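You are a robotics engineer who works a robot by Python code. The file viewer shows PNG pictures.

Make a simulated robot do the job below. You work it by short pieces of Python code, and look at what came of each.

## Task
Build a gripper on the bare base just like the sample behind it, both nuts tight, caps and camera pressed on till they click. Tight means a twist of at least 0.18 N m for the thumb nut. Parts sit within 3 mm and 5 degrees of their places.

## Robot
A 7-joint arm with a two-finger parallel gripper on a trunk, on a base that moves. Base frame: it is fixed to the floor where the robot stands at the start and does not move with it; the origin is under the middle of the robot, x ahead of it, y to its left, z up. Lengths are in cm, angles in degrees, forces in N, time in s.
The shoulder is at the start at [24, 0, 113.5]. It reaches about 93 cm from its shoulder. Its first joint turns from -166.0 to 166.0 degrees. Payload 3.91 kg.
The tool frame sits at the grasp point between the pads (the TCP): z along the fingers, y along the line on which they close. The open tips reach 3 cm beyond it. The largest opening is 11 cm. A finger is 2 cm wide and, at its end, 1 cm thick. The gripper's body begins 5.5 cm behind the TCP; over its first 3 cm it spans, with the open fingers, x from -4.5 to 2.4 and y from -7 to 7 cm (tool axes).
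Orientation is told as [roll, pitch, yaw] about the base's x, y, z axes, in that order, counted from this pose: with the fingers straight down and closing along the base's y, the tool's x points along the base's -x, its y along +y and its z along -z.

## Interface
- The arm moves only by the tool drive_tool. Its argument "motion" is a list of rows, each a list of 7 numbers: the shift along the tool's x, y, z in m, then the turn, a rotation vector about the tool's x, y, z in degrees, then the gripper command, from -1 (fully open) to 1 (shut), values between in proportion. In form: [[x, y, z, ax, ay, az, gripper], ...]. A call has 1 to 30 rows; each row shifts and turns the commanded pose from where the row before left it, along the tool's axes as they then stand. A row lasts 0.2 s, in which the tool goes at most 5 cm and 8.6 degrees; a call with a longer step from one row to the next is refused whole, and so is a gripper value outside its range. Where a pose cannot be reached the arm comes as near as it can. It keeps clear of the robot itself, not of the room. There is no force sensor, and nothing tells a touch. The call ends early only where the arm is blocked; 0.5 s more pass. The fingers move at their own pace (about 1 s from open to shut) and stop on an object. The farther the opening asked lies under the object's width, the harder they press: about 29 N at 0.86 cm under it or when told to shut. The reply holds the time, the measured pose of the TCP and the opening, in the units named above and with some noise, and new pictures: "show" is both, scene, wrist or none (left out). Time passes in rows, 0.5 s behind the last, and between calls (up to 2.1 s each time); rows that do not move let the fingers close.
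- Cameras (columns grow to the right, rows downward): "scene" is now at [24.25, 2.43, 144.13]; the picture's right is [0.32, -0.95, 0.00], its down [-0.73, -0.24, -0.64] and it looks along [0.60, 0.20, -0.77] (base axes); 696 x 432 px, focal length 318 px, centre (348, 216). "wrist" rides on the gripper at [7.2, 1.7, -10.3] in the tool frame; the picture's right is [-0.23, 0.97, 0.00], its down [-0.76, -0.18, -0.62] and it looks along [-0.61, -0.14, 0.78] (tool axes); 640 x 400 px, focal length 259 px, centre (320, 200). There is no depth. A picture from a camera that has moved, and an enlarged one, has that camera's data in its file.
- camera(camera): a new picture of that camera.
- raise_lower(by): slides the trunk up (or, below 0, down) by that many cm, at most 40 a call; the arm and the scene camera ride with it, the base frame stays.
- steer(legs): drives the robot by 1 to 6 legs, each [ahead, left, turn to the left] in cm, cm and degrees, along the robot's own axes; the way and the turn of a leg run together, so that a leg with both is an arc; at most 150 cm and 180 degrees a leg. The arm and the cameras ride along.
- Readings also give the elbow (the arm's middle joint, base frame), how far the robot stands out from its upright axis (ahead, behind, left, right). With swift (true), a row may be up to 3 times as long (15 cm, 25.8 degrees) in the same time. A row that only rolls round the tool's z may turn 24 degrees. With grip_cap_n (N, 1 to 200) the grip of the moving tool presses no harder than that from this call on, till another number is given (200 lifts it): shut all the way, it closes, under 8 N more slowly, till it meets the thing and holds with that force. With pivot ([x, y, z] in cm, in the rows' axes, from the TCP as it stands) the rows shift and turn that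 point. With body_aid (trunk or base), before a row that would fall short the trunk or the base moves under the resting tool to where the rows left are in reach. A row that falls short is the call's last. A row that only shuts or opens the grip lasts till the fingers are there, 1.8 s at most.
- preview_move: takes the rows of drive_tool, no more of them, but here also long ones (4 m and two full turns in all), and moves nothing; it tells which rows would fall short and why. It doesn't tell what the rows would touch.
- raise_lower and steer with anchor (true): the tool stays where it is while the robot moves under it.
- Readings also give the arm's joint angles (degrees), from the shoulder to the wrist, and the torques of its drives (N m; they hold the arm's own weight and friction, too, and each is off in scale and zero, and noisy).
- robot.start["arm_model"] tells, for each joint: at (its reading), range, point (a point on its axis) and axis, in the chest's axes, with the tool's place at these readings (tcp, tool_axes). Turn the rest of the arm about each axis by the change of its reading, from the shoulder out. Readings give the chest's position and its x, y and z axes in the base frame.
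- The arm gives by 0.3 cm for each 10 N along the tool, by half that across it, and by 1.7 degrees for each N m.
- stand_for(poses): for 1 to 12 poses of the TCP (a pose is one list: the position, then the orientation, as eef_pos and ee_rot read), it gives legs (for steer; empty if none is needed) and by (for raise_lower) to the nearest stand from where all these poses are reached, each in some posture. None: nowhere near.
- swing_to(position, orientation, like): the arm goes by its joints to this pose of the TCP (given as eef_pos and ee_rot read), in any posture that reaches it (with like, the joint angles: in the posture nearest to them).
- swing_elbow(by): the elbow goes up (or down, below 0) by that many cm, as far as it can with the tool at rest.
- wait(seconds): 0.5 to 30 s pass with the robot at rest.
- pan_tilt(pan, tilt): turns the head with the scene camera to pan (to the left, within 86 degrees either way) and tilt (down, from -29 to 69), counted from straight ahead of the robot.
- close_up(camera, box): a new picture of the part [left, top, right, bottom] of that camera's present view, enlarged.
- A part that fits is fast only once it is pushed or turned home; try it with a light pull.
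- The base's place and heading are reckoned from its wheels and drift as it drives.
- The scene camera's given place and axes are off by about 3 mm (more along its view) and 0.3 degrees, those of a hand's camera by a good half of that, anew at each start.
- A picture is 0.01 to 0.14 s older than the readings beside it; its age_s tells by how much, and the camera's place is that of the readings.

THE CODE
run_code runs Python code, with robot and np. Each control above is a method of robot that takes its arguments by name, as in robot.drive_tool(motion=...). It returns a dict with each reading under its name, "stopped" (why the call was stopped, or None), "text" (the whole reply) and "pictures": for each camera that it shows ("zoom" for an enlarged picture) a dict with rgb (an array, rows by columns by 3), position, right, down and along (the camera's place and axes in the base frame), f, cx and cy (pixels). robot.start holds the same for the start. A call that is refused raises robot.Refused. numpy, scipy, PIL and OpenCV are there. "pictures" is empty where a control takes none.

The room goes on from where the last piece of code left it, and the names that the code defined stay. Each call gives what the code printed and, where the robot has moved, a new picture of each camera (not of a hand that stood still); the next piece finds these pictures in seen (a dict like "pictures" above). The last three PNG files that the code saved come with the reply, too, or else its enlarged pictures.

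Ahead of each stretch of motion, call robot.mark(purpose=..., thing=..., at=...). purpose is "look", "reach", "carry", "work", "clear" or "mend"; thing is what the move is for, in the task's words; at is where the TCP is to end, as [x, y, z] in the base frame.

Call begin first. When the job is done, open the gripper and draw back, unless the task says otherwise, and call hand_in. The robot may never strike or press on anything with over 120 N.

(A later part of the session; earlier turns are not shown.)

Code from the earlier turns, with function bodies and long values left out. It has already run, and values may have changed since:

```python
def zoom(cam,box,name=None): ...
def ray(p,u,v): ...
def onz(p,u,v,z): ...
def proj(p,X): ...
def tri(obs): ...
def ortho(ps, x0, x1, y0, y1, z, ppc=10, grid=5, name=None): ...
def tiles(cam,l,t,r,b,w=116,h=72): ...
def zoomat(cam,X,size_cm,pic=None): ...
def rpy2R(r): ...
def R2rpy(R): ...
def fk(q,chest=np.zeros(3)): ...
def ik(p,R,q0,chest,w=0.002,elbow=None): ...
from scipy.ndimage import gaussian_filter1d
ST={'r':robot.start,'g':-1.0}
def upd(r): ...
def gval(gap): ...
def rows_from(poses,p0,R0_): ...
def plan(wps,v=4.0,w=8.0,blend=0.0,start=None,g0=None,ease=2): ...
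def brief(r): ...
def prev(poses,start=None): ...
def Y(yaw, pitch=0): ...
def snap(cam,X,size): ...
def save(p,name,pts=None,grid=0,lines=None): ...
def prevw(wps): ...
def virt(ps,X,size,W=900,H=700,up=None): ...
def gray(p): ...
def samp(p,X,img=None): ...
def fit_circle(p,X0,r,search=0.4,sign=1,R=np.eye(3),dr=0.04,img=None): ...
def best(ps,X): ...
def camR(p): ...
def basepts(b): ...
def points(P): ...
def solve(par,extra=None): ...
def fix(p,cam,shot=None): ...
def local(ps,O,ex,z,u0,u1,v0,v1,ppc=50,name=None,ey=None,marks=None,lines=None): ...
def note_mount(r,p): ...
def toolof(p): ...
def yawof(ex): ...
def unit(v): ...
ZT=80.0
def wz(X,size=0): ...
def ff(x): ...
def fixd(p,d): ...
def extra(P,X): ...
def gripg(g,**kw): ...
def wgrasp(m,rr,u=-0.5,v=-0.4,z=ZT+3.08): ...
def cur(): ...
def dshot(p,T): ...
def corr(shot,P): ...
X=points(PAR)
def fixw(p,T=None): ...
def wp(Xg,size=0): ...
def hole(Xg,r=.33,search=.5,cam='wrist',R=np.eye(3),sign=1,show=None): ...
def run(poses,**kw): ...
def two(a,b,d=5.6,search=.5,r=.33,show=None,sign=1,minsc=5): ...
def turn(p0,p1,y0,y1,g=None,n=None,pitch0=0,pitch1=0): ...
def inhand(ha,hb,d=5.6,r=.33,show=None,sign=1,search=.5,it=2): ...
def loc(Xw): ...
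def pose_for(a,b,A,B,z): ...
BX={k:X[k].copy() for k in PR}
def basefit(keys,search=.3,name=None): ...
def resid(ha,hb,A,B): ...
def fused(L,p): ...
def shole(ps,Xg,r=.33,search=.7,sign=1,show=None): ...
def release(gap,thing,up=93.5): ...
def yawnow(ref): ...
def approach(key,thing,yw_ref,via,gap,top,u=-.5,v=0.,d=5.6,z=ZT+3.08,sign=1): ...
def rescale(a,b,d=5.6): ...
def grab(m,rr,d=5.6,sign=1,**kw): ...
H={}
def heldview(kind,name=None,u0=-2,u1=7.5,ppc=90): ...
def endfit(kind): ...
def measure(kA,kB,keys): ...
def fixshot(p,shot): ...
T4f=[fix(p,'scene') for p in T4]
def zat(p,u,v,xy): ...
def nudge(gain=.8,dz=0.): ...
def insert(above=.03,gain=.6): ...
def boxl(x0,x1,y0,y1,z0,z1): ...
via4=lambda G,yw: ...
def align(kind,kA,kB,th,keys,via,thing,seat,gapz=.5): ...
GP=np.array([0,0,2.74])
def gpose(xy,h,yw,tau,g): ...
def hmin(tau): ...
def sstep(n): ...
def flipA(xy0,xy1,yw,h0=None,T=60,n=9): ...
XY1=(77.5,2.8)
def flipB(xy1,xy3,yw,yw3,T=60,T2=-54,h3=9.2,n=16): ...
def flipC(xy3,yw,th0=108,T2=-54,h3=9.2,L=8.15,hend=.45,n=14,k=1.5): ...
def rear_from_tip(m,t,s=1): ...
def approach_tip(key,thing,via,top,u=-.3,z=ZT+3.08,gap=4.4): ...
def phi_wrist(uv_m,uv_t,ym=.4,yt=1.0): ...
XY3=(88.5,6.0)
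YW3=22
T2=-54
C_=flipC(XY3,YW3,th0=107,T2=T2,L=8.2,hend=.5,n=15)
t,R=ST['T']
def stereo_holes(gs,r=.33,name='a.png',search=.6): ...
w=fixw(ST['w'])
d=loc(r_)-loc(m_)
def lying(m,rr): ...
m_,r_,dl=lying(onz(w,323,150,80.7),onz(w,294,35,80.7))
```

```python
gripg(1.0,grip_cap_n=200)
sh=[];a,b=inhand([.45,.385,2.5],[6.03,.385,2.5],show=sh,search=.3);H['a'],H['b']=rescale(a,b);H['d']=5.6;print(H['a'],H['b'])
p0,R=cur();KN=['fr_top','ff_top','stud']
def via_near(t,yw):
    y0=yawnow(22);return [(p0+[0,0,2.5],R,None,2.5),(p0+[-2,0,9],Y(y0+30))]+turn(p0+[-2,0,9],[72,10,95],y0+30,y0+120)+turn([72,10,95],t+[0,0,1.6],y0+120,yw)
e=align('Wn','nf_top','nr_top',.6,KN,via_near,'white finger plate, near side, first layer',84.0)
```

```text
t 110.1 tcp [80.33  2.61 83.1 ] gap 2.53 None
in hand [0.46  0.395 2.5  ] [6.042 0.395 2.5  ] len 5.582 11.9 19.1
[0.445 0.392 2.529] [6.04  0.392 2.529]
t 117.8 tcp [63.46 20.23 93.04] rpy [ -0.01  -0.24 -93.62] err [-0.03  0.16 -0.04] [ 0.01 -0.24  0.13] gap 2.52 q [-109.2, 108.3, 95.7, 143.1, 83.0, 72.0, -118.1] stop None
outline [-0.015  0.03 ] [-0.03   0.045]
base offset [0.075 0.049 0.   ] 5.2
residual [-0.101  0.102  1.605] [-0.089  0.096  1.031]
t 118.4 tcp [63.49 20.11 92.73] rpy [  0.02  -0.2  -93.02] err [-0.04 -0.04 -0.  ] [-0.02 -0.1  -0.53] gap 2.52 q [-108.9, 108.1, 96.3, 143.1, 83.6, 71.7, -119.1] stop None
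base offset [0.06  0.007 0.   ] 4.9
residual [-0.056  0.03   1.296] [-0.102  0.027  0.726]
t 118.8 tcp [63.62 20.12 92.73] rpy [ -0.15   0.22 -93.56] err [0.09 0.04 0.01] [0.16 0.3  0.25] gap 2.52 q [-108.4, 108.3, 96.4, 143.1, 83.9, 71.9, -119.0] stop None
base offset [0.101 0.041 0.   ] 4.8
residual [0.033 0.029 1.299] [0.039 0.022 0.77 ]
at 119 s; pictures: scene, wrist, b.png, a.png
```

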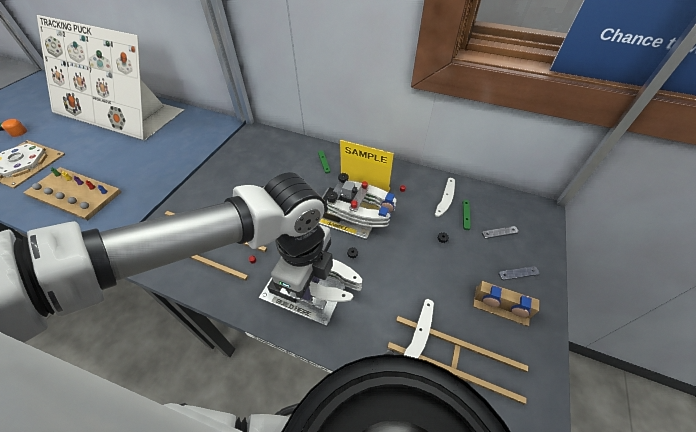

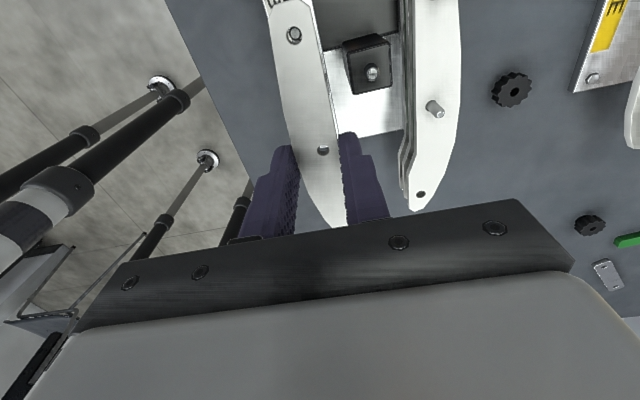

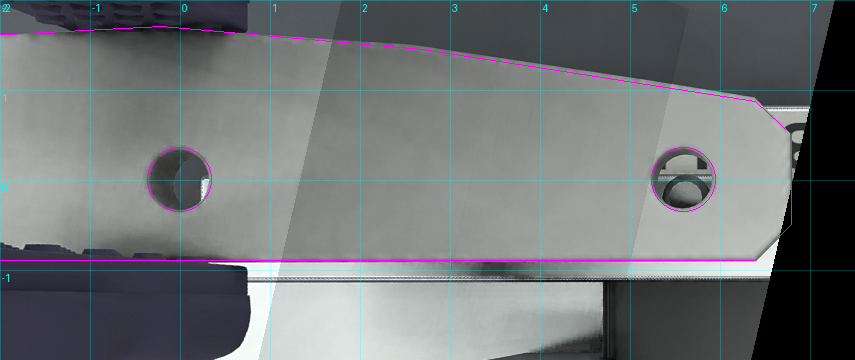

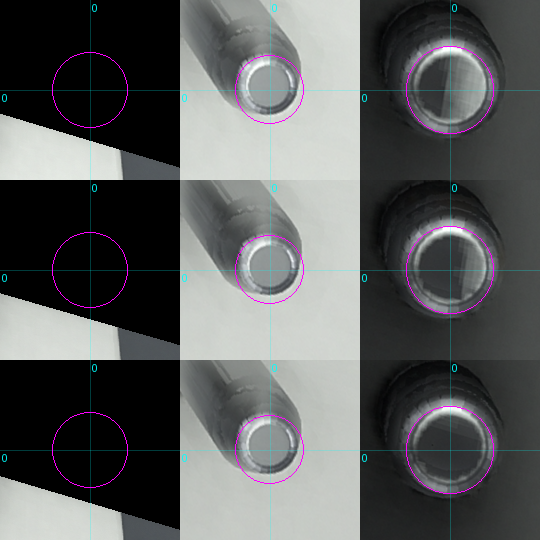

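```python
KN=['ff_top','stud','nr_top']
e,im=measure('nf_top','nr_top',KN);save(im,'a.png')
if e<.09: insert();print(endfit('Wn'))
for k in BX:BX[k]=BX[k]+[.04,.01,0]
```

```text
base offset [0.105 0.049 0.   ] 6.6
residual [0.029 0.02  1.299] [0.035 0.014 0.77 ]
t 120.4 tcp [63.53 20.09 87.23] rpy [  0.05  -0.14 -93.61] err [-0.07 -0.03  0.07] [-0.13 -0.25  0.09] gap 2.52 q [-105.4, 104.2, 106.8, 142.2, 94.3, 68.5, -121.8] stop None
[-0.015  0.03 ]
at 120 s; pictures: scene, wrist, a.png, c.png
```

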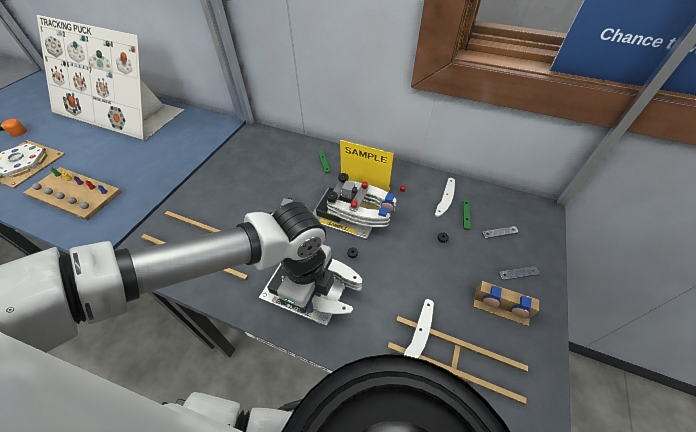

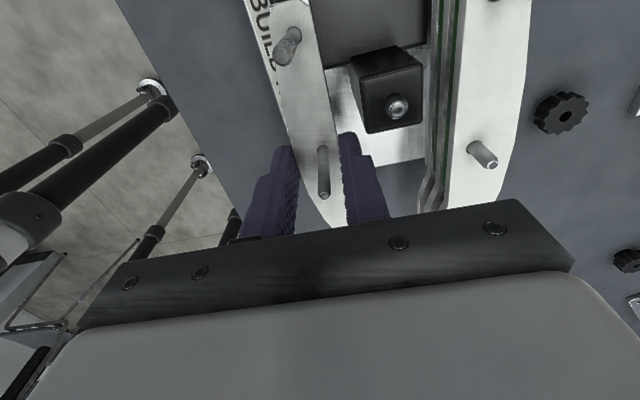

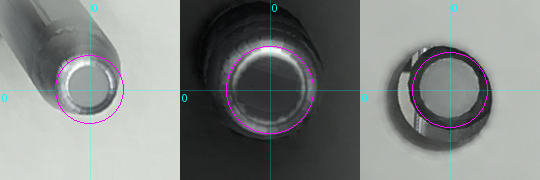

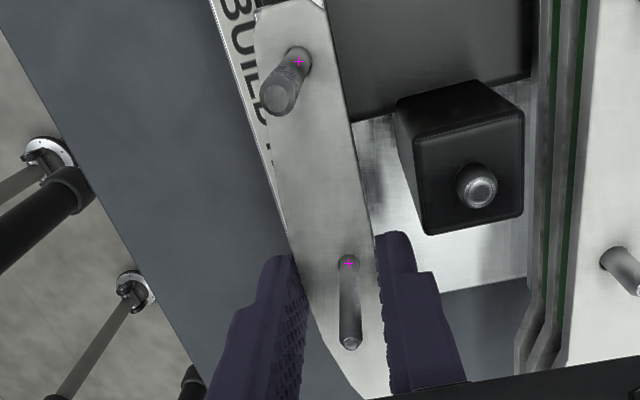

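```python
p0,R=release(4.0,'white finger plate')
up=np.array([p0[0],p0[1],93.5])
m_,r_=approach('G4','green spacer',187,lambda G,yw:[(up,R,None,3),((76,9,94),Y(235),gval(3.6)),(G+[-2,1,8],Y(yw+3),gval(3.4))],3.4,80.8)
```

```text
t 121.2 tcp [63.52 20.08 87.23] gap 4.03 None
t 125.2 tcp [97.86 -7.63 87.  ] rpy [  -0.12    0.14 -172.6 ] err [ 0.11  0.04 -0.08] [ 0.12  0.14 -0.26] gap 3.39 q [-31.1, 93.6, 103.0, 83.2, 85.0, 77.5, -58.6] stop None
holes [98.1 -7.5 80.8] [103.67  -6.8   80.8 ] moved [-0.15  0.1   0.  ] [-0.16  0.1   0.  ] len 5.61 9.9 10.2
t 126.4 tcp [97.47 -7.58 83.05] rpy [  -0.12    0.1  -173.08] err [-0.13 -0.02 -0.03] [0.12 0.1  0.25] gap 3.39 q [-30.7, 90.6, 105.6, 82.6, 87.5, 74.6, -58.4] stop None
holes [98.01 -7.56 80.8 ] [103.58  -6.87  80.8 ] moved [-0.09 -0.07  0.  ] [-0.09 -0.08  0.  ] len 5.609 10.1 9.4
in the jaws [0.54 0.05 2.25] [6.15 0.04 2.26]
at 126 s; pictures: scene, wrist, a.png
```

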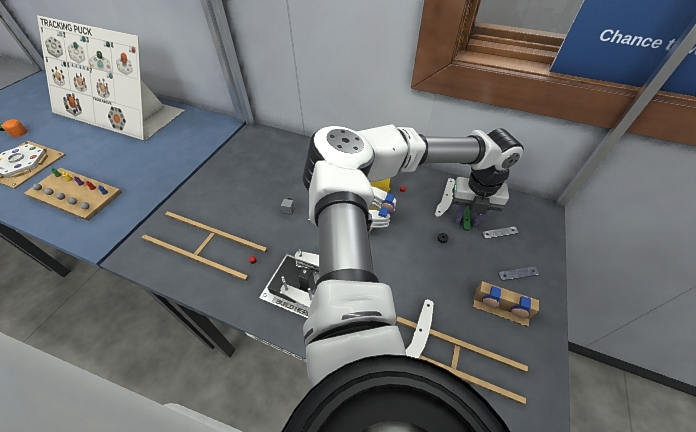

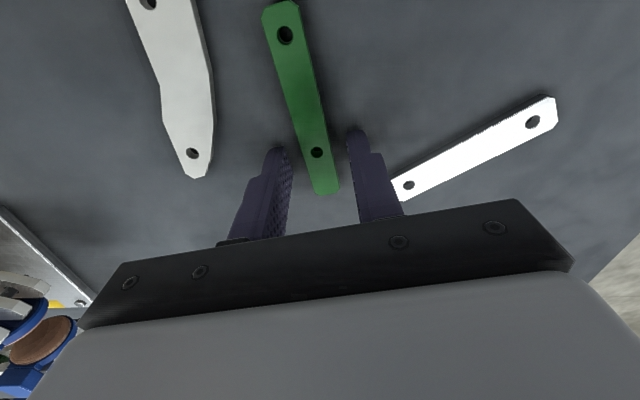

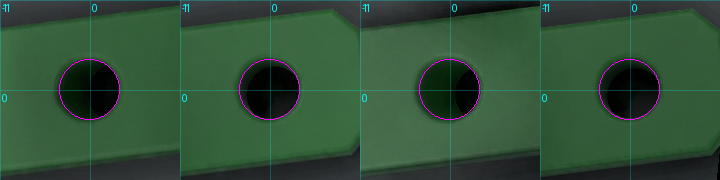

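```python
grab(m_,r_)
p0,R=cur()
e=align('G','nf_top','nr_top',.8,KN,lambda t,yw:[(p0+[0,0,3],R,None,2.5),((92,-5,92),Y(197)),((75,9,95),Y(238))],'green spacer, near side, second layer',84.6)
if e<.09: insert();print(endfit('G'))
```

```text
t 127.4 tcp [97.47 -7.61 83.05] gap 1.54 None
in hand [0.524 0.003 2.257] [ 6.156 -0.013  2.257] len 5.632 7.5 10.3
held [0.551 0.01  2.206] [ 6.16  -0.005  2.206]
t 131.1 tcp [63.89 19.89 93.05] rpy [ -0.21  -0.06 -93.73] err [ 0.   -0.05  0.09] [ 0.21 -0.06  0.08] gap 1.54 q [-107.9, 108.2, 95.7, 142.7, 83.0, 72.3, -119.0] stop None
outline [ 0.   -0.03] [ 0.015 -0.03 ]
base offset [ 0.   -0.06  0.  ] 5.4
residual [-0.007  0.004  1.938] [0.001 0.013 1.382]
t 132.9 tcp [63.87 19.9  87.65] rpy [ -0.25   0.   -93.77] err [-0.02  0.01  0.02] [0.15 0.03 0.08] gap 1.54 q [-104.6, 104.4, 105.9, 141.9, 93.3, 69.1, -122.1] stop None
[ 0.015 -0.015]
at 133 s; pictures: scene, wrist, b.png, a.png, c.png
```

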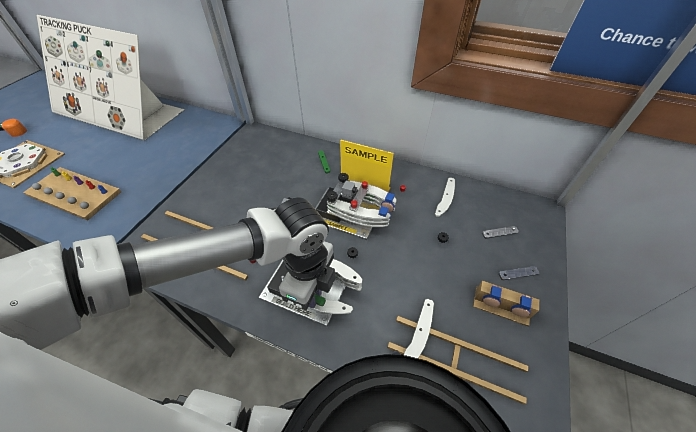

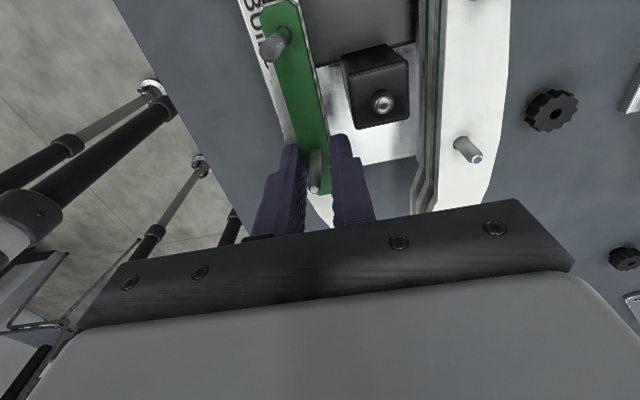

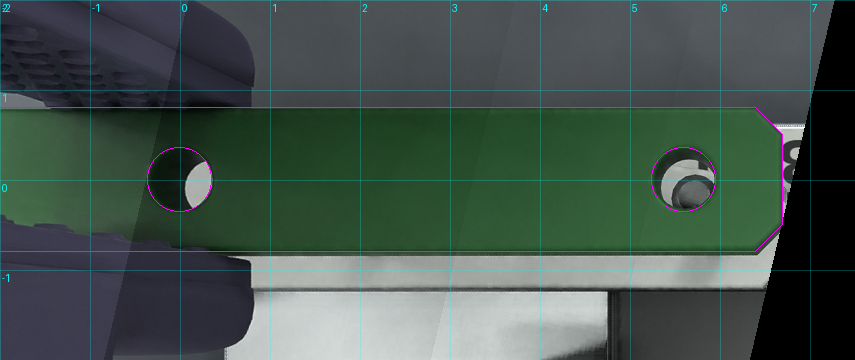

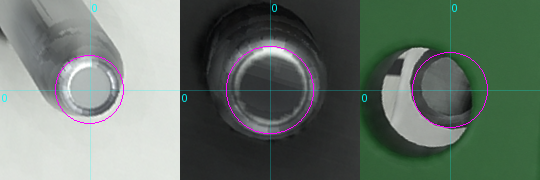

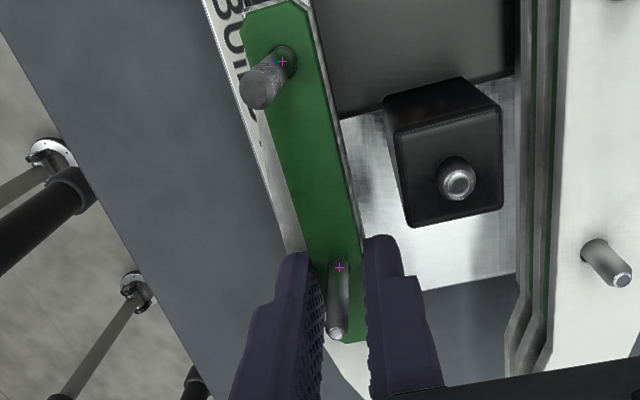

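```python
p0,R=release(3.0,'green spacer')
up=np.array([p0[0],p0[1],93.5])
G,ywf=approach_tip('W3','white finger plate, to turn over',lambda G,yw:[(up,R,None,3)]+turn(up,[82,2,94],266,140,gval(3.8))+turn([82,2,94],G+[-1,0,8],140,yw+4,None),80.6)
```

```text
t 133.7 tcp [63.87 19.91 87.66] gap 3.04 None
t 142.3 tcp [105.27  -1.77  87.25] rpy [-0.04 -0.15 -3.21] err [0.17 0.27 0.17] [ 0.04 -0.15 -0.45] gap 4.34 q [-27.7, 88.7, 97.4, 62.3, 87.7, 82.7, 148.8] stop None
holes [105.24  -1.63  80.6 ] [98.5  -0.61 80.6 ] moved [-0.19  0.04  0.  ] [-0.15  0.02  0.  ] len 6.815 16.3 14.2
t 143.5 tcp [104.85  -1.99  82.99] rpy [ 0.01 -0.14 -3.65] err [-0.06  0.02 -0.09] [-0.01 -0.14  0.09] gap 4.34 q [-27.5, 85.6, 99.4, 62.1, 89.6, 79.6, 148.8] stop None
holes [105.21  -1.59  80.6 ] [98.5  -0.56 80.6 ] moved [-0.03  0.04  0.  ] [0.   0.05 0.  ] len 6.783 11.6 18.9
in the jaws [-0.32  0.42  2.39] [6.44 1.02 2.37]
at 143 s; pictures: scene, wrist, a.png
```

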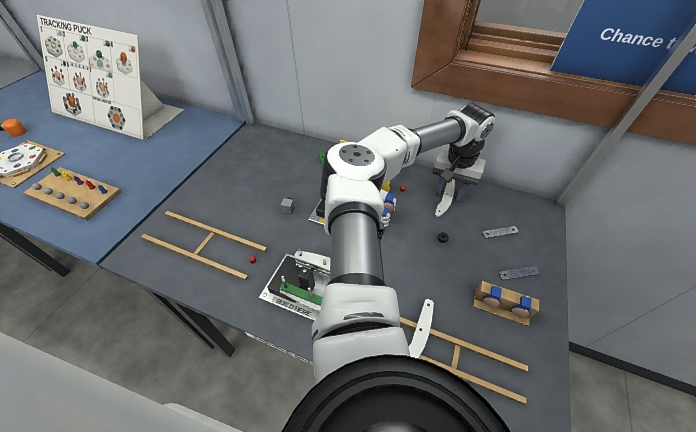

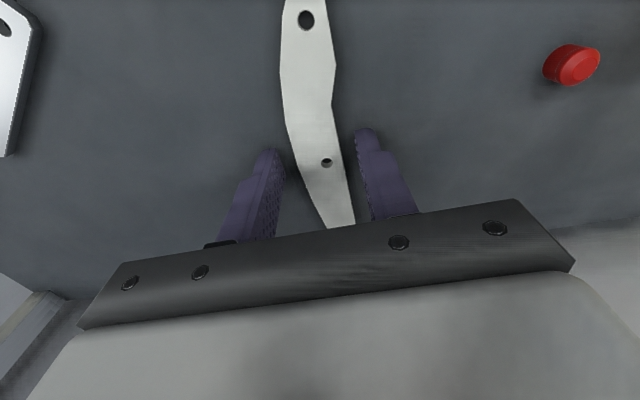

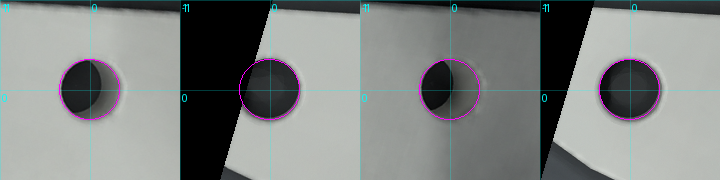

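```python
def flipA2(xy0,h0,xy1,yw0,yw1,hc=4.2,T=62,n=16,keys=(.15,.45,.62)):
    out=[];ss=sstep(n);u=np.linspace(0,1,201)
    k=gaussian_filter1d(np.interp(u,[0,.06,keys[2],1],[0,0,1,1]),8,mode='nearest');k=(k-k[0])/(k[-1]-k[0])
    tau=np.interp(u,[0,keys[0],keys[1],1],[0,2,14,T])
    hh=np.interp(u,[0,keys[0],keys[1],keys[2]+.1,1],[h0,hc,hc,hmin(36),hmin(T)])
    for s in ss:
        kk=np.interp(s,u,k);ta=np.interp(s,u,tau)
        out.append(gpose(np.array(xy0)+(np.array(xy1)-xy0)*kk,max(np.interp(s,u,hh),hmin(ta)-.1),yw0+(yw1-yw0)*kk,ta,1.))
    return out
t,R=cur();gp=t+R@GP
A_=flipA2(gp[:2],gp[2]-ZT,XY1,ywf,ywf,n=16);B_=flipB(XY1,XY3,ywf,YW3,62,T2,n=17)
rw=np.array(rows_from(A_+B_,t,R));print(np.linalg.norm(rw[:,:3],axis=1).max(),np.linalg.norm(rw[:,3:6],axis=1).max())
print(np.array([[*(p+R@GP),R2rpy(R)[1]] for p,R,g in A_]).round(1))
pr=prev(A_+B_)
assert 'every row is in reach' in pr['text']
gripg(1.0,grip_cap_n=10)
robot.mark(purpose='work',thing='white finger plate, turn it over',at=list(map(float,C_[-1][0])))
run(A_+B_)
save(zoom('wrist',[220,20,420,220]),'a.png')
```

```text
0.03505417403129713 7.663216643788327
[[104.7  -2.   80.9   0.3]
 [103.3  -1.7  82.5   1.1]
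 [100.3  -1.2  84.2   2.2]
 [ 96.9  -0.6  84.2   5. ]
 [ 93.5   0.   84.2   7.7]
 [ 90.1   0.6  84.2  10.5]
 [ 86.8   1.2  84.2  13.2]
 [ 83.4   1.8  83.6  18.4]
 [ 80.1   2.3  82.8  24.4]
 [ 77.9   2.7  82.   30.4]
 [ 77.5   2.8  81.2  36.4]
 [ 77.5   2.8  81.1  42.4]
 [ 77.5   2.8  81.1  48.5]
 [ 77.5   2.8  81.2  54.5]
 [ 77.5   2.8  81.2  60. ]
 [ 77.5   2.8  81.3  62. ]]
33 every row is in reach
t 145.2 tcp [104.86  -1.99  83.  ] gap 2.55 None
t 152.4 tcp [86.52  5.16 90.95] rpy [ -0.24 -53.71  22.34] err [ 0.07 -0.01  0.14] [-0.04  0.29 -0.2 ] gap 2.55 q [-56.5, 103.1, 116.1, 137.5, 152.9, 83.4, 60.8] stop None
at 152 s; pictures: scene, wrist, a.png
```

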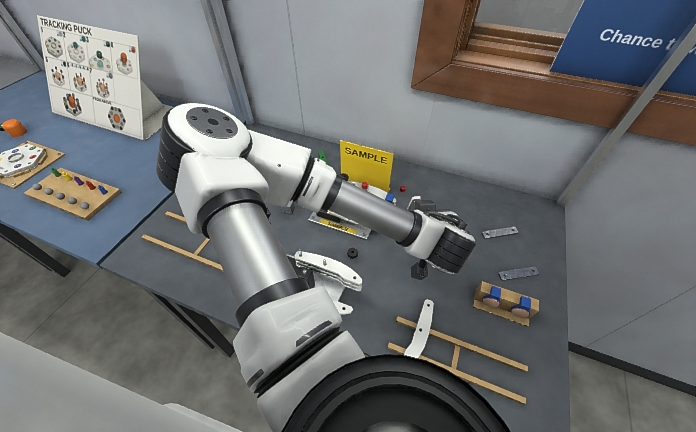

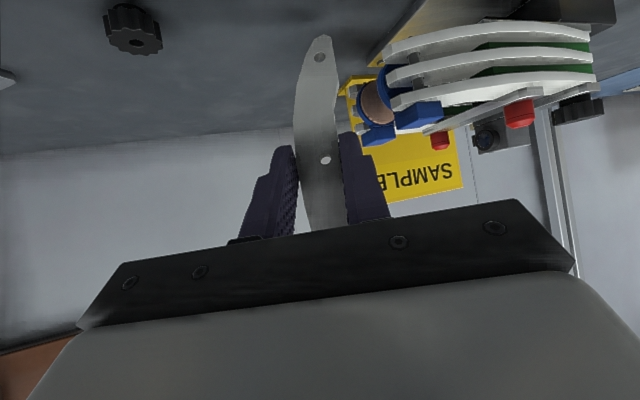

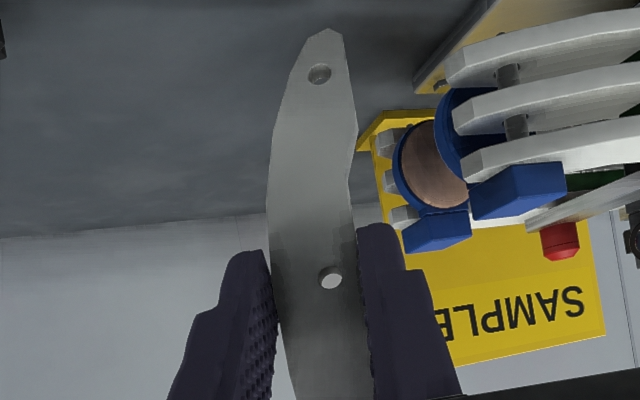

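```python
SAMP_side=[fixw(zoom('wrist',[340,50,480,160]))];save(SAMP_side[0],'b.png')
C_=flipC(XY3,YW3,th0=107,T2=T2,L=8.2,hend=.42,n=15)
run(C_)
t,R=ST['T'];m_,r_,dl=lying(t+R@np.array([.45,.385,2.5]),t+R@np.array([6.03,.385,2.5]))
H.update(a=loc(m_),b=loc(r_),d=5.6);heldview('Wn','a.png');
```

```text
t 155.8 tcp [80.32  2.7  83.11] rpy [ 0.11 -0.14 22.03] err [-0.    0.01 -0.05] [-0.11 -0.14 -0.03] gap 2.56 q [-58.8, 96.9, 110.1, 121.8, 94.9, 69.5, 95.3] stop None
lift at the grip -0.0 tilt -0.0 [0.403 0.392 2.508] [6.003 0.4   2.494]
at 156 s; pictures: scene, wrist, b.png, a.png
```

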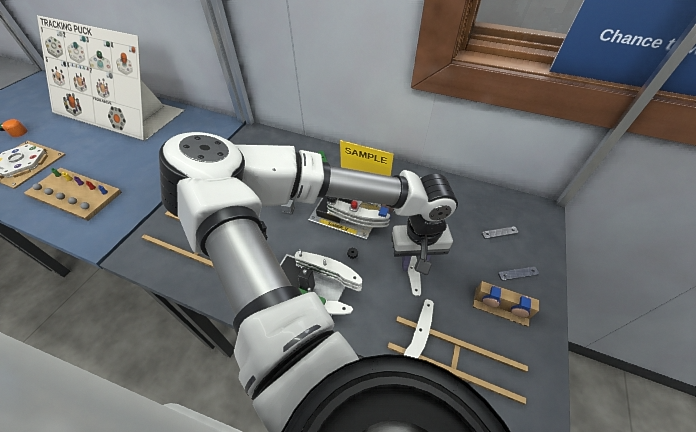

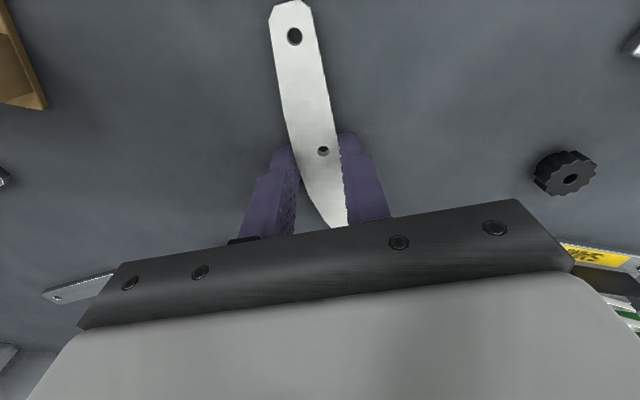

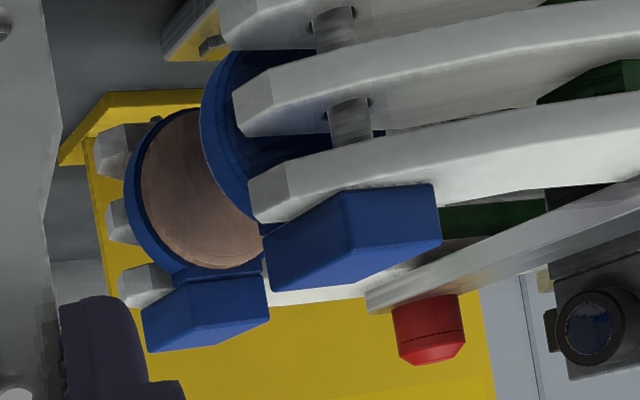

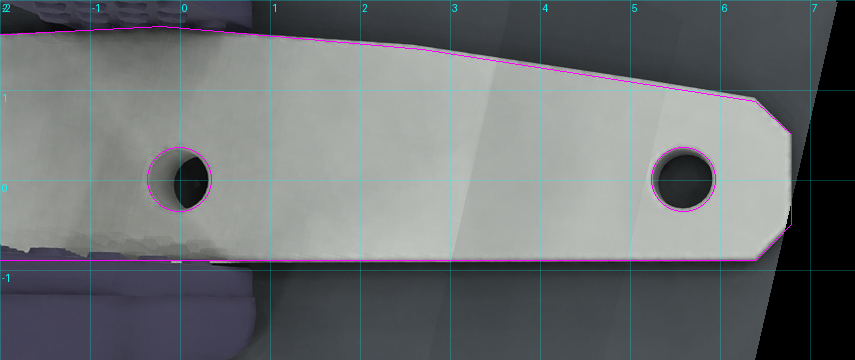

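```python
gripg(1.0,grip_cap_n=200)
sh=[];a,b=inhand([.42,.39,2.5],[6.0,.39,2.5],show=sh,search=.3);H['a'],H['b']=rescale(a,b);H['d']=5.6;print(H['a'],H['b'])
p0,R=cur()
e=align('Wn','nf_top','nr_top',.6,KN,via_near,'white finger plate, near side, third layer',85.4)
if e<.09: insert();print(endfit('Wn'))
```

```text
t 156.4 tcp [80.31  2.67 83.13] gap 2.54 None
in hand [0.408 0.39  2.5  ] [6.005 0.403 2.5  ] len 5.598 12.2 19.0
[0.405 0.39  2.504] [6.005 0.402 2.504]
t 164.2 tcp [63.65 20.1  93.08] rpy [ -0.03   0.03 -93.51] err [ 0.13 -0.02  0.02] [0.03 0.03 0.14] gap 2.53 q [-108.7, 108.7, 96.0, 143.0, 83.2, 71.6, -118.7] stop None
outline [-0.015  0.03 ] [-0.015  0.045]
base offset [ 0.056 -0.034  0.   ] 6.0
residual [0.071 0.019 1.673] [0.085 0.017 1.126]
t 165.8 tcp [63.59 20.12 88.45] rpy [ -0.03  -0.01 -93.51] err [-0.02  0.03 -0.09] [ 0.01 -0.02  0.07] gap 2.53 q [-105.8, 105.5, 104.8, 142.4, 92.0, 68.8, -121.4] stop None
[-0.015  0.03 ]
at 166 s; pictures: scene, wrist, b.png, a.png, c.png
```

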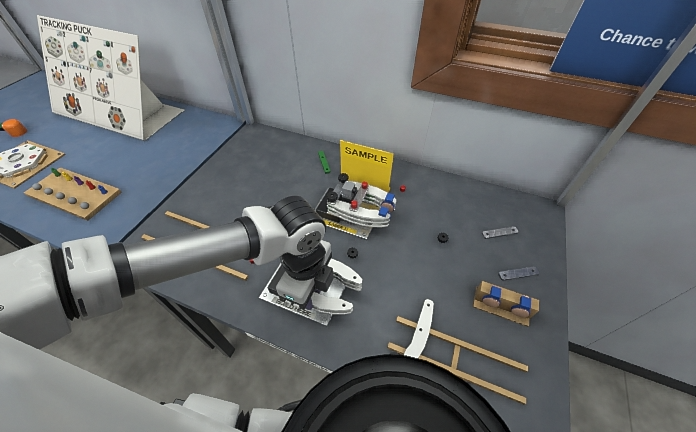

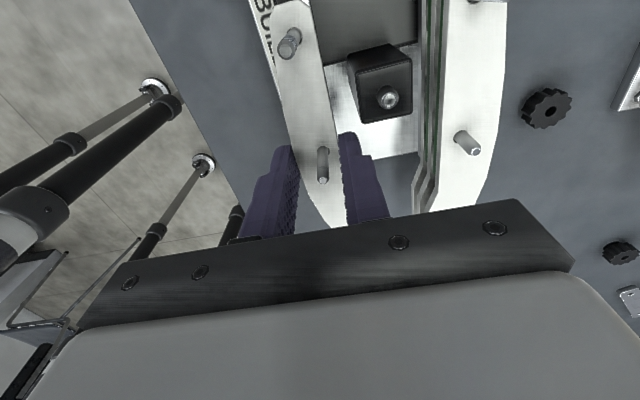

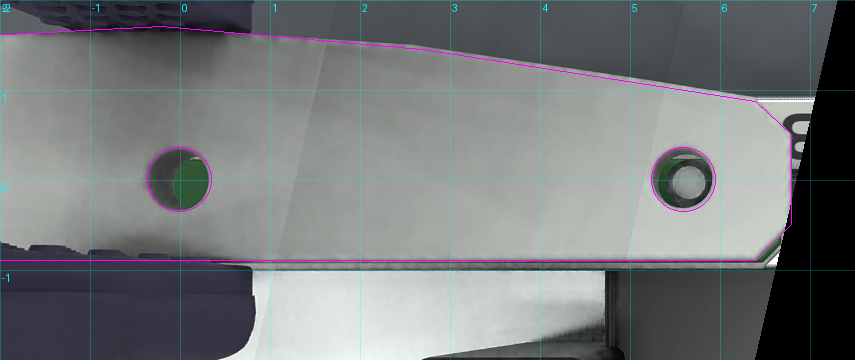

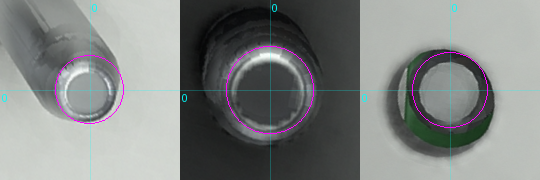

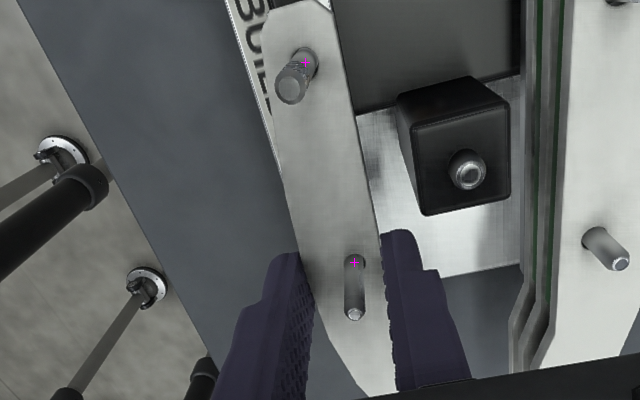

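```python
p0,R=release(4.0,'white finger plate')
up=np.array([p0[0],p0[1],94.])
G,yw=wgrasp(X['G3m'],X['G3r'],-.5,0);print(G,yw)
robot.mark(purpose='reach',thing='green spacer',at=list(map(float,G)))
ps=plan([(up,R,None,3)]+turn(up,[84,34,96],266,110,gval(3.4))+turn([84,34,96],[99.5,35.5,93],110,yw),w=8.3,blend=.8)
assert 'every row' in prev(ps)['text']
run(ps)
r=upd(robot.steer(legs=[[8,2,0]]));print(r['text'])
```

```text
t 166.6 tcp [63.58 20.13 88.44] gap 4.03 None
[109.358  36.533  83.08 ] 34.81540084007954
32 every row is in reach
t 174.0 tcp [99.38 35.49 93.14] rpy [-0.02 -0.04 34.89] err [-0.12 -0.01  0.14] [ 0.02 -0.04 -0.07] gap 3.45 q [-55.3, 92.1, 94.1, 51.4, 85.7, 88.1, 149.3] stop None
time: 175.5
eef_pos: [107.34, 37.57, 93.03]
ee_rot: [0.1, 0.0, 34.9]
finger_gap: 3.45
joint angles: [-55.0, 92.1, 94.2, 50.9, 85.7, 88.2, 149.4]
joint torques: [1.34, 24.13, -5.99, -0.9, 0.05, 0.01, -0.15]
elbow: [71.91, 31.33, 114.55]
trunk travel left (down, up): [-64.9, 3.3]
robot x, y, heading: [23.98, 3.98, 0.1]
stands out: [88.3, 34.0, 39.6, 34.0]
chest position: [38.21, 3.95, 113.55]
chest axes: [[1.0, 0.0001, 0.0004], [-0.0001, 1.0, 0.0001], [-0.0004, -0.0001, 1.0]]
head pan, tilt: [18.5, 50.6]
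at 176 s; pictures: scene, wrist
```

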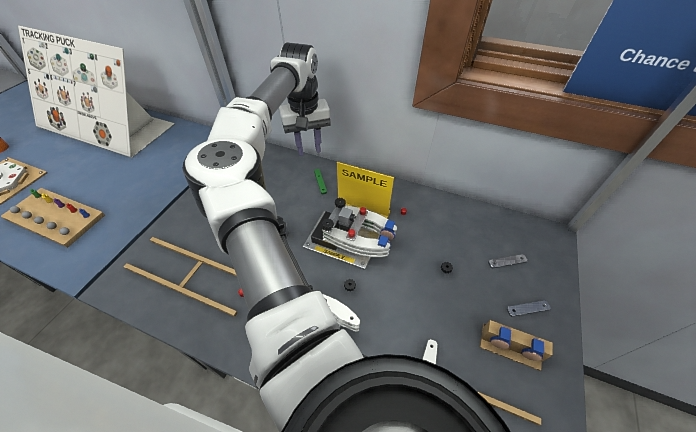

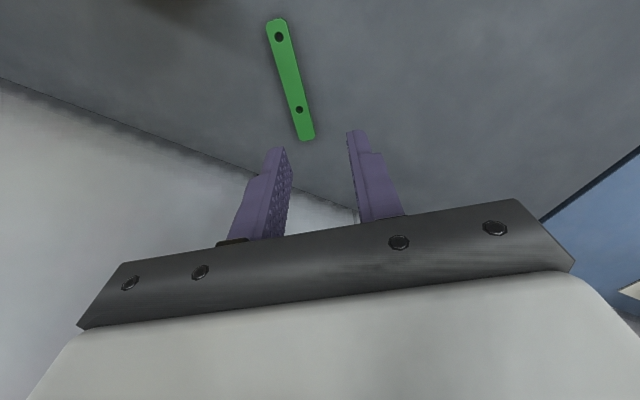

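```python
cur();X['G3m'][2]=X['G3r'][2]=80.8
m_,r_=two(X['G3m'],X['G3r'],search=.8)
G,yw=wgrasp(m_,r_,-.5,0)
ps=plan([(G+[0,0,4],Y(yw)),(G+[0,0,1.8],Y(yw)),(G,Y(yw),None,1.5)],v=2.5,ease=1.5,blend=.5)
assert 'every row' in prev(ps)['text']
run(ps);sh=[];m_,r_=two(m_,r_,show=sh);print(loc(m_),loc(r_));save(np.hstack(sh),'a.png')
```

```text
holes [108.56  36.18  80.8 ] [103.96  32.98  80.8 ] moved [-0.39 -0.07  0.  ] [-0.37 -0.05  0.  ] len 5.601 10.1 10.0
7 every row is in reach
t 177.3 tcp [109.    36.38  82.97] rpy [ 0.02  0.06 34.82] err [ 0.03 -0.09 -0.11] [-0.02  0.06  0.  ] gap 3.45 q [-49.5, 84.1, 97.3, 42.7, 88.6, 80.7, 151.7] stop None
holes [108.51  36.12  80.8 ] [103.92  32.95  80.8 ] moved [-0.05 -0.06  0.  ] [-0.04 -0.03  0.  ] len 5.571 8.7 10.5
[0.549 0.075 2.174] [6.12  0.089 2.179]
at 177 s; pictures: scene, wrist, a.png
```

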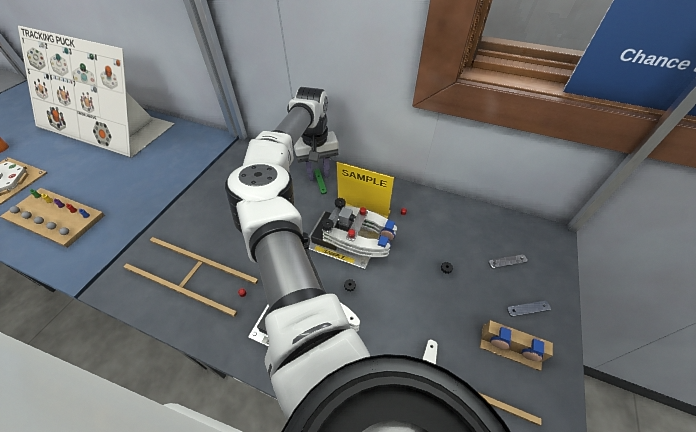

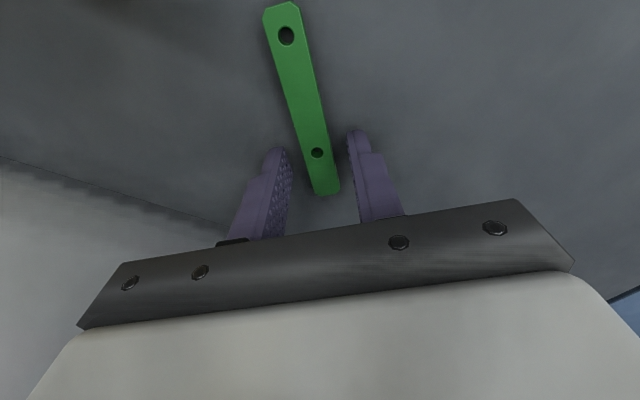

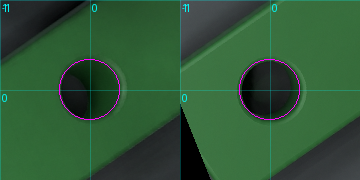

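```python
grab(m_,r_)
p0,R=cur();robot.mark(purpose='carry',thing='green spacer, near side, fourth layer',at=[63.9,19.9,89.1])
run(plan([(p0+[0,0,2.5],R,None,2.5),((105.5,38.5,95),Y(50))],blend=.8))
r=upd(robot.steer(legs=[[-11.7,-2,0]]));print(r['text'])
cur();chest=np.array(r['chest position'])
T5=tiles('scene',230,140,560,380);T5f=[fix(p,'scene') for p in T5]
sh=[]
for k,g in(('W1m',(65.7,-1.6,81.6)),('W1r',(71.2,-2.1,81.6))): 
    X[k]=shole(T5f,g,show=sh);print(k,X[k],shole(T4f,g))
save(np.hstack(sh),'a.png')
```

```text
t 178.2 tcp [109.    36.38  82.97] gap 1.56 None
in hand [0.543 0.011 2.177] [6.12  0.049 2.177] len 5.578 7.2 10.3
held [0.524 0.006 2.212] [6.117 0.044 2.212]
t 179.9 tcp [105.34  38.53  95.07] rpy [-0.1   0.14 49.84] err [-0.16  0.03  0.07] [0.1  0.14 0.16] gap 1.56 q [-59.2, 94.0, 93.7, 56.0, 84.4, 89.2, 133.5] stop None
time: 181.6
eef_pos: [93.88, 36.59, 95.03]
ee_rot: [-0.1, 0.2, 49.7]
finger_gap: 1.56
joint angles: [-59.2, 94.0, 93.7, 56.1, 84.5, 89.1, 133.6]
joint torques: [1.46, 23.69, -6.35, -1.49, 0.03, 0.11, -0.1]
elbow: [58.48, 31.1, 115.91]
trunk travel left (down, up): [-64.9, 3.3]
robot x, y, heading: [12.5, 1.73, -0.1]
stands out: [87.0, 34.0, 40.1, 34.0]
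chest position: [26.86, 2.05, 113.34]
chest axes: [[1.0, 0.0006, -0.0004], [-0.0006, 1.0, -0.0001], [0.0004, 0.0001, 1.0]]
head pan, tilt: [18.5, 50.6]
W1m [66.108 -1.618 81.6  ] [66.062 -1.612 81.6  ]
W1r [71.684 -2.176 81.6  ] [71.638 -2.164 81.6  ]
at 182 s; pictures: scene, wrist, a.png
```

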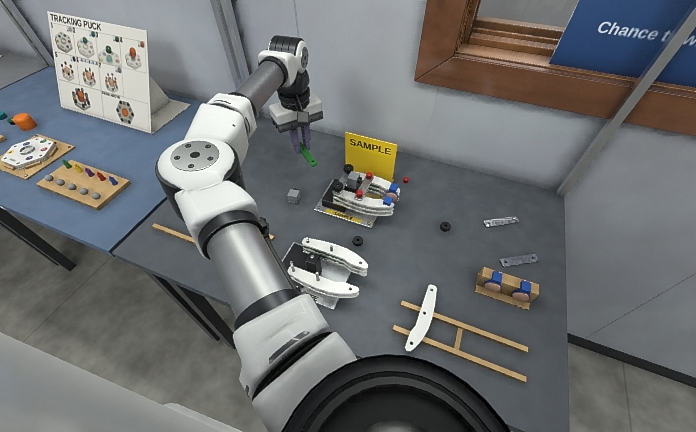

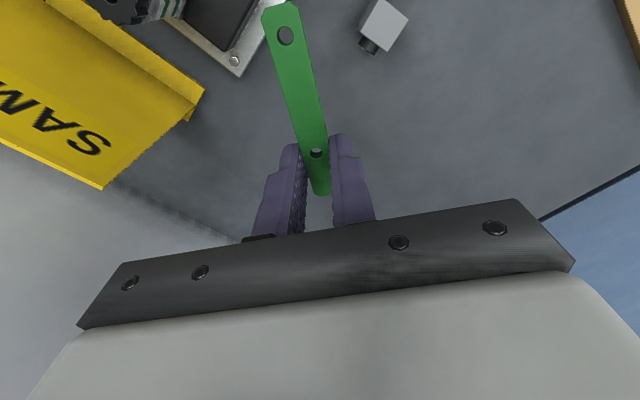

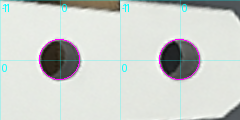

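```python
CUBEw=wp(np.array([86,36.5,82]),0);CUBEs=virt(T5f,(86,36.5,82),9,700,600)
_bf=basefit
def basefit(keys,search=.45,name=None): return _bf(keys,search)
p0,R=cur()
e=align('G','nf_top','nr_top',.8,KN,lambda t,yw:turn(p0,[76,30,95.5],50,160)+turn([76,30,95.5],t+[0,0,1.6],160,yw),'green spacer, near side, fourth layer',86.0)
if e<.09: insert();print(endfit('G'))
```

```text
t 188.0 tcp [63.81 19.89 92.96] rpy [ -0.15  -0.05 -93.02] err [-0.09 -0.09 -0.01] [ 0.15 -0.05 -0.08] gap 1.56 q [-101.5, 106.4, 96.8, 137.7, 83.6, 73.5, -121.2] stop None
outline [-0.015  0.03 ] [ 0.    -0.015]
base offset [-0.    -0.016  0.   ] 4.9
residual [-0.099 -0.068  1.838] [-0.108 -0.075  1.283]
t 188.6 tcp [63.94 19.99 92.72] rpy [ -0.07  -0.07 -93.08] err [0.06 0.05 0.07] [ 0.01 -0.05  0.01] gap 1.56 q [-101.2, 106.2, 97.2, 137.5, 84.0, 73.3, -121.2] stop None
base offset [ 0.061 -0.051  0.   ] 5.7
residual [-0.028  0.073  1.604] [-0.031  0.066  1.047]
t 189.9 tcp [63.95 19.97 89.03] rpy [ -0.16  -0.1  -92.96] err [-0.01  0.02 -0.01] [ 0.13 -0.07 -0.14] gap 1.56 q [-99.3, 103.6, 103.5, 137.0, 90.2, 70.9, -123.1] stop None
[0. 0.]
at 190 s; pictures: scene, wrist, b.png, a.png, c.png
```

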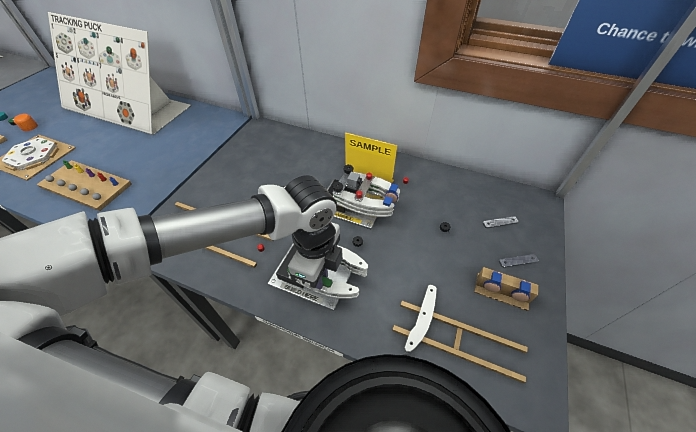

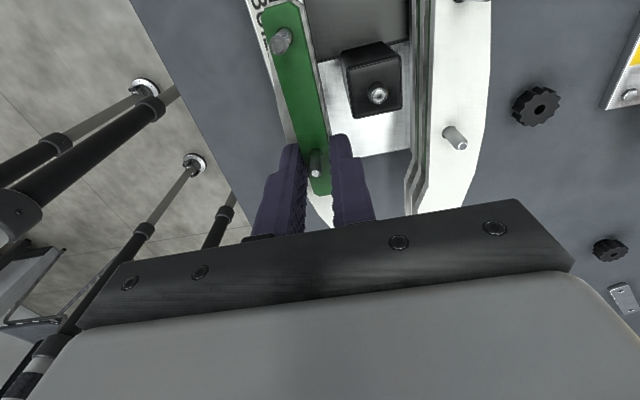

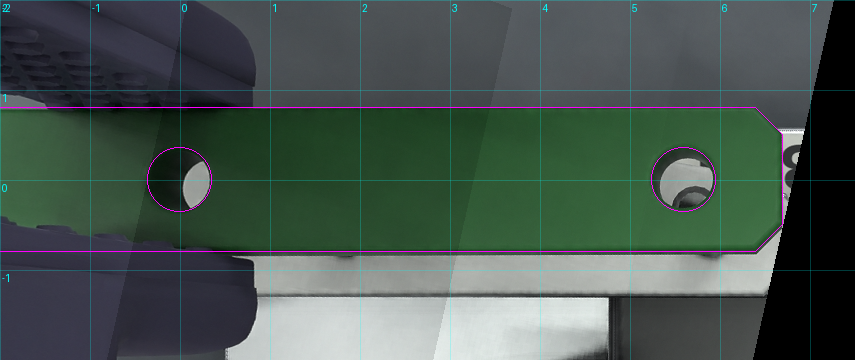

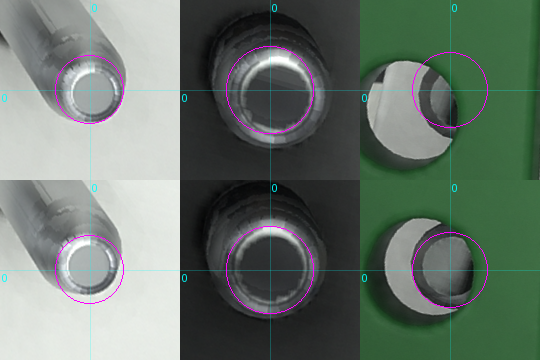

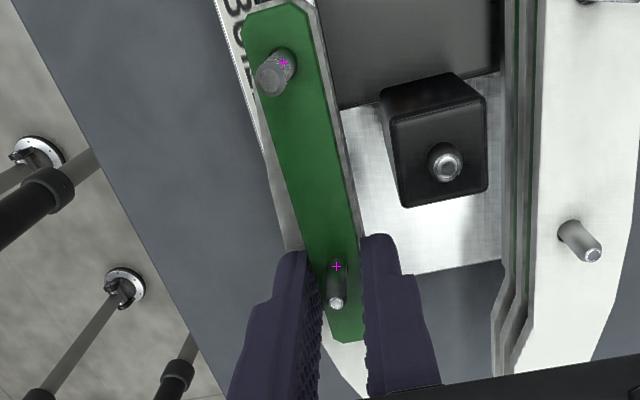

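```python
ex=unit(X['W1r']-X['W1m']);X['W1t']=X['W1m']-6.8*ex+.6*np.cross([0,0,1],ex)
p0,R=release(3.0,'green spacer')
up=np.array([p0[0],p0[1],93.5])
G,ywf=approach_tip('W1','white finger plate, to turn over',lambda G,yw:[(up,R,None,3)]+turn(up,[68.5,7,94],266,130,gval(3.8))+turn([68.5,7,94],G+[0.5,0,7],130,yw+3,None),81.6,z=84.12)
t,R=cur();gp=t+R@GP
for XY1,yw1,XY3 in(((76,2.8),-4,(86,5.5)),((76,1.5),8,(86,5.5)),((75,.5),15,(86,5.5))):
    A_=flipA2(gp[:2],gp[2]-ZT,XY1,ywf,yw1,hc=2.9,n=13,keys=(.12,.3,.5));B_=flipB(XY1,XY3,yw1,YW3,62,T2,n=17);C_=flipC(XY3,YW3,th0=107,T2=T2,L=8.2,hend=.42,n=15)
    rw=np.array(rows_from(A_+B_+C_,t,R));print(np.linalg.norm(rw[:,:3],axis=1).max(),np.linalg.norm(rw[:,3:6],axis=1).max())
    prev(A_+B_+C_)
print(np.array([[*(p+R@GP),R2rpy(R)[1]] for p,R,g in A_]).round(1))
```

```text
t 190.7 tcp [63.94 19.96 89.03] gap 3.04 None
t 199.7 tcp [65.75 -2.06 88.08] rpy [ 0.22 -0.38 -6.  ] err [-0.02 -0.07 -0.04] [-0.22 -0.38  0.28] gap 4.46 q [-62.1, 96.0, 101.9, 143.1, 96.3, 78.3, 105.0] stop None
holes [66.1  -1.63 81.6 ] [59.4  -0.36 81.6 ] moved [-0.01 -0.01  0.  ] [ 0.   -0.01  0.  ] len 6.813 14.9 18.7
t 200.9 tcp [65.71 -1.98 84.05] rpy [ 0.07  0.24 -5.5 ] err [-0.05  0.02 -0.07] [-0.07  0.24 -0.21] gap 4.46 q [-61.2, 93.5, 107.7, 141.5, 101.6, 76.4, 104.4] stop None
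holes [66.02 -1.66 81.6 ] [59.33 -0.38 81.6 ] moved [-0.07 -0.03  0.  ] [-0.08 -0.02  0.  ] len 6.819 12.0 17.3
in the jaws [-0.29  0.35  2.45] [6.5  0.98 2.47]
0.025428630231211564 7.669293233660403
45 every row is in reach
0.024779168273029263 7.53810196861992
45 every row is in reach
0.022418418846860085 7.497465493057377
45 every row is in reach
[[65.8 -2.  81.7  0.5]
 [66.8 -1.7 82.7  1.8]
 [68.6 -1.2 82.9  7. ]
 [70.4 -0.7 82.9 12.8]
 [72.2 -0.2 82.5 18.8]
 [74.   0.2 81.9 24.7]
 [74.9  0.5 81.4 30.7]
 [75.   0.5 81.1 36.7]
 [75.   0.5 81.1 42.6]
 [75.   0.5 81.2 48.6]
 [75.   0.5 81.2 54.5]
 [75.   0.5 81.2 60. ]
 [75.   0.5 81.3 62. ]]
at 201 s; pictures: scene, wrist, a.png
```

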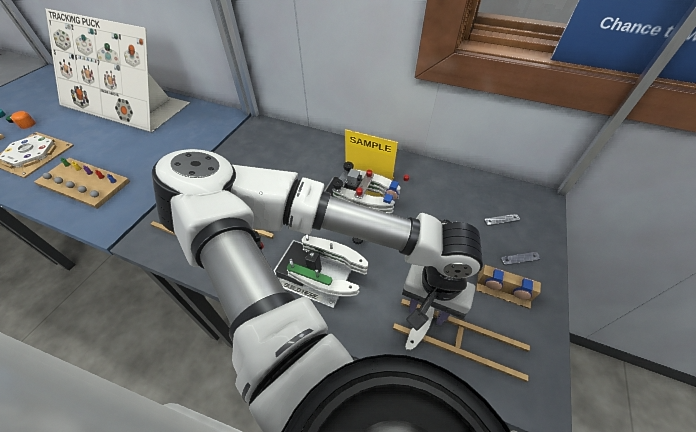

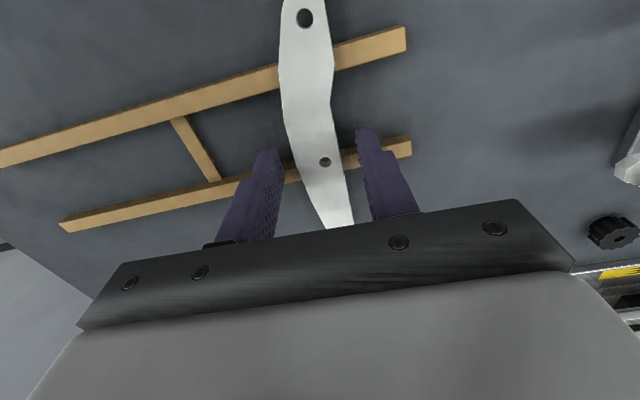

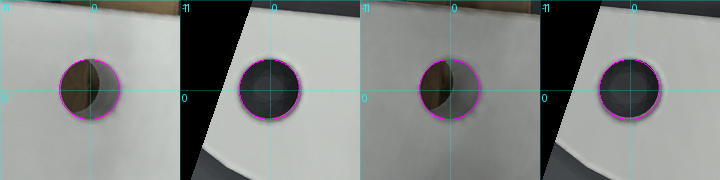

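```python
XY1,yw1,XY3=(76.3,1.8),3,(86,5.5)
A_=flipA2(gp[:2],gp[2]-ZT,XY1,ywf,yw1,hc=2.9,n=13,keys=(.12,.3,.5));B_=flipB(XY1,XY3,yw1,YW3,62,T2,n=17);C_=flipC(XY3,YW3,th0=107,T2=T2,L=8.2,hend=.42,n=15)
assert 'every row' in prev(A_+B_+C_)['text']
gripg(1.0,grip_cap_n=10)
robot.mark(purpose='work',thing='white finger plate, turn it over',at=list(map(float,C_[-1][0])))
run(A_+B_)
```

```text
45 every row is in reach
t 202.7 tcp [65.71 -1.97 84.05] gap 2.55 None
t 209.0 tcp [83.89  4.67 90.92] rpy [ -0.95 -53.89  22.34] err [-0.06  0.    0.11] [ 0.68  0.11 -0.2 ] gap 2.55 q [-55.1, 105.9, 115.5, 136.5, 150.7, 81.3, 59.8] stop None
at 209 s; pictures: scene, wrist
```

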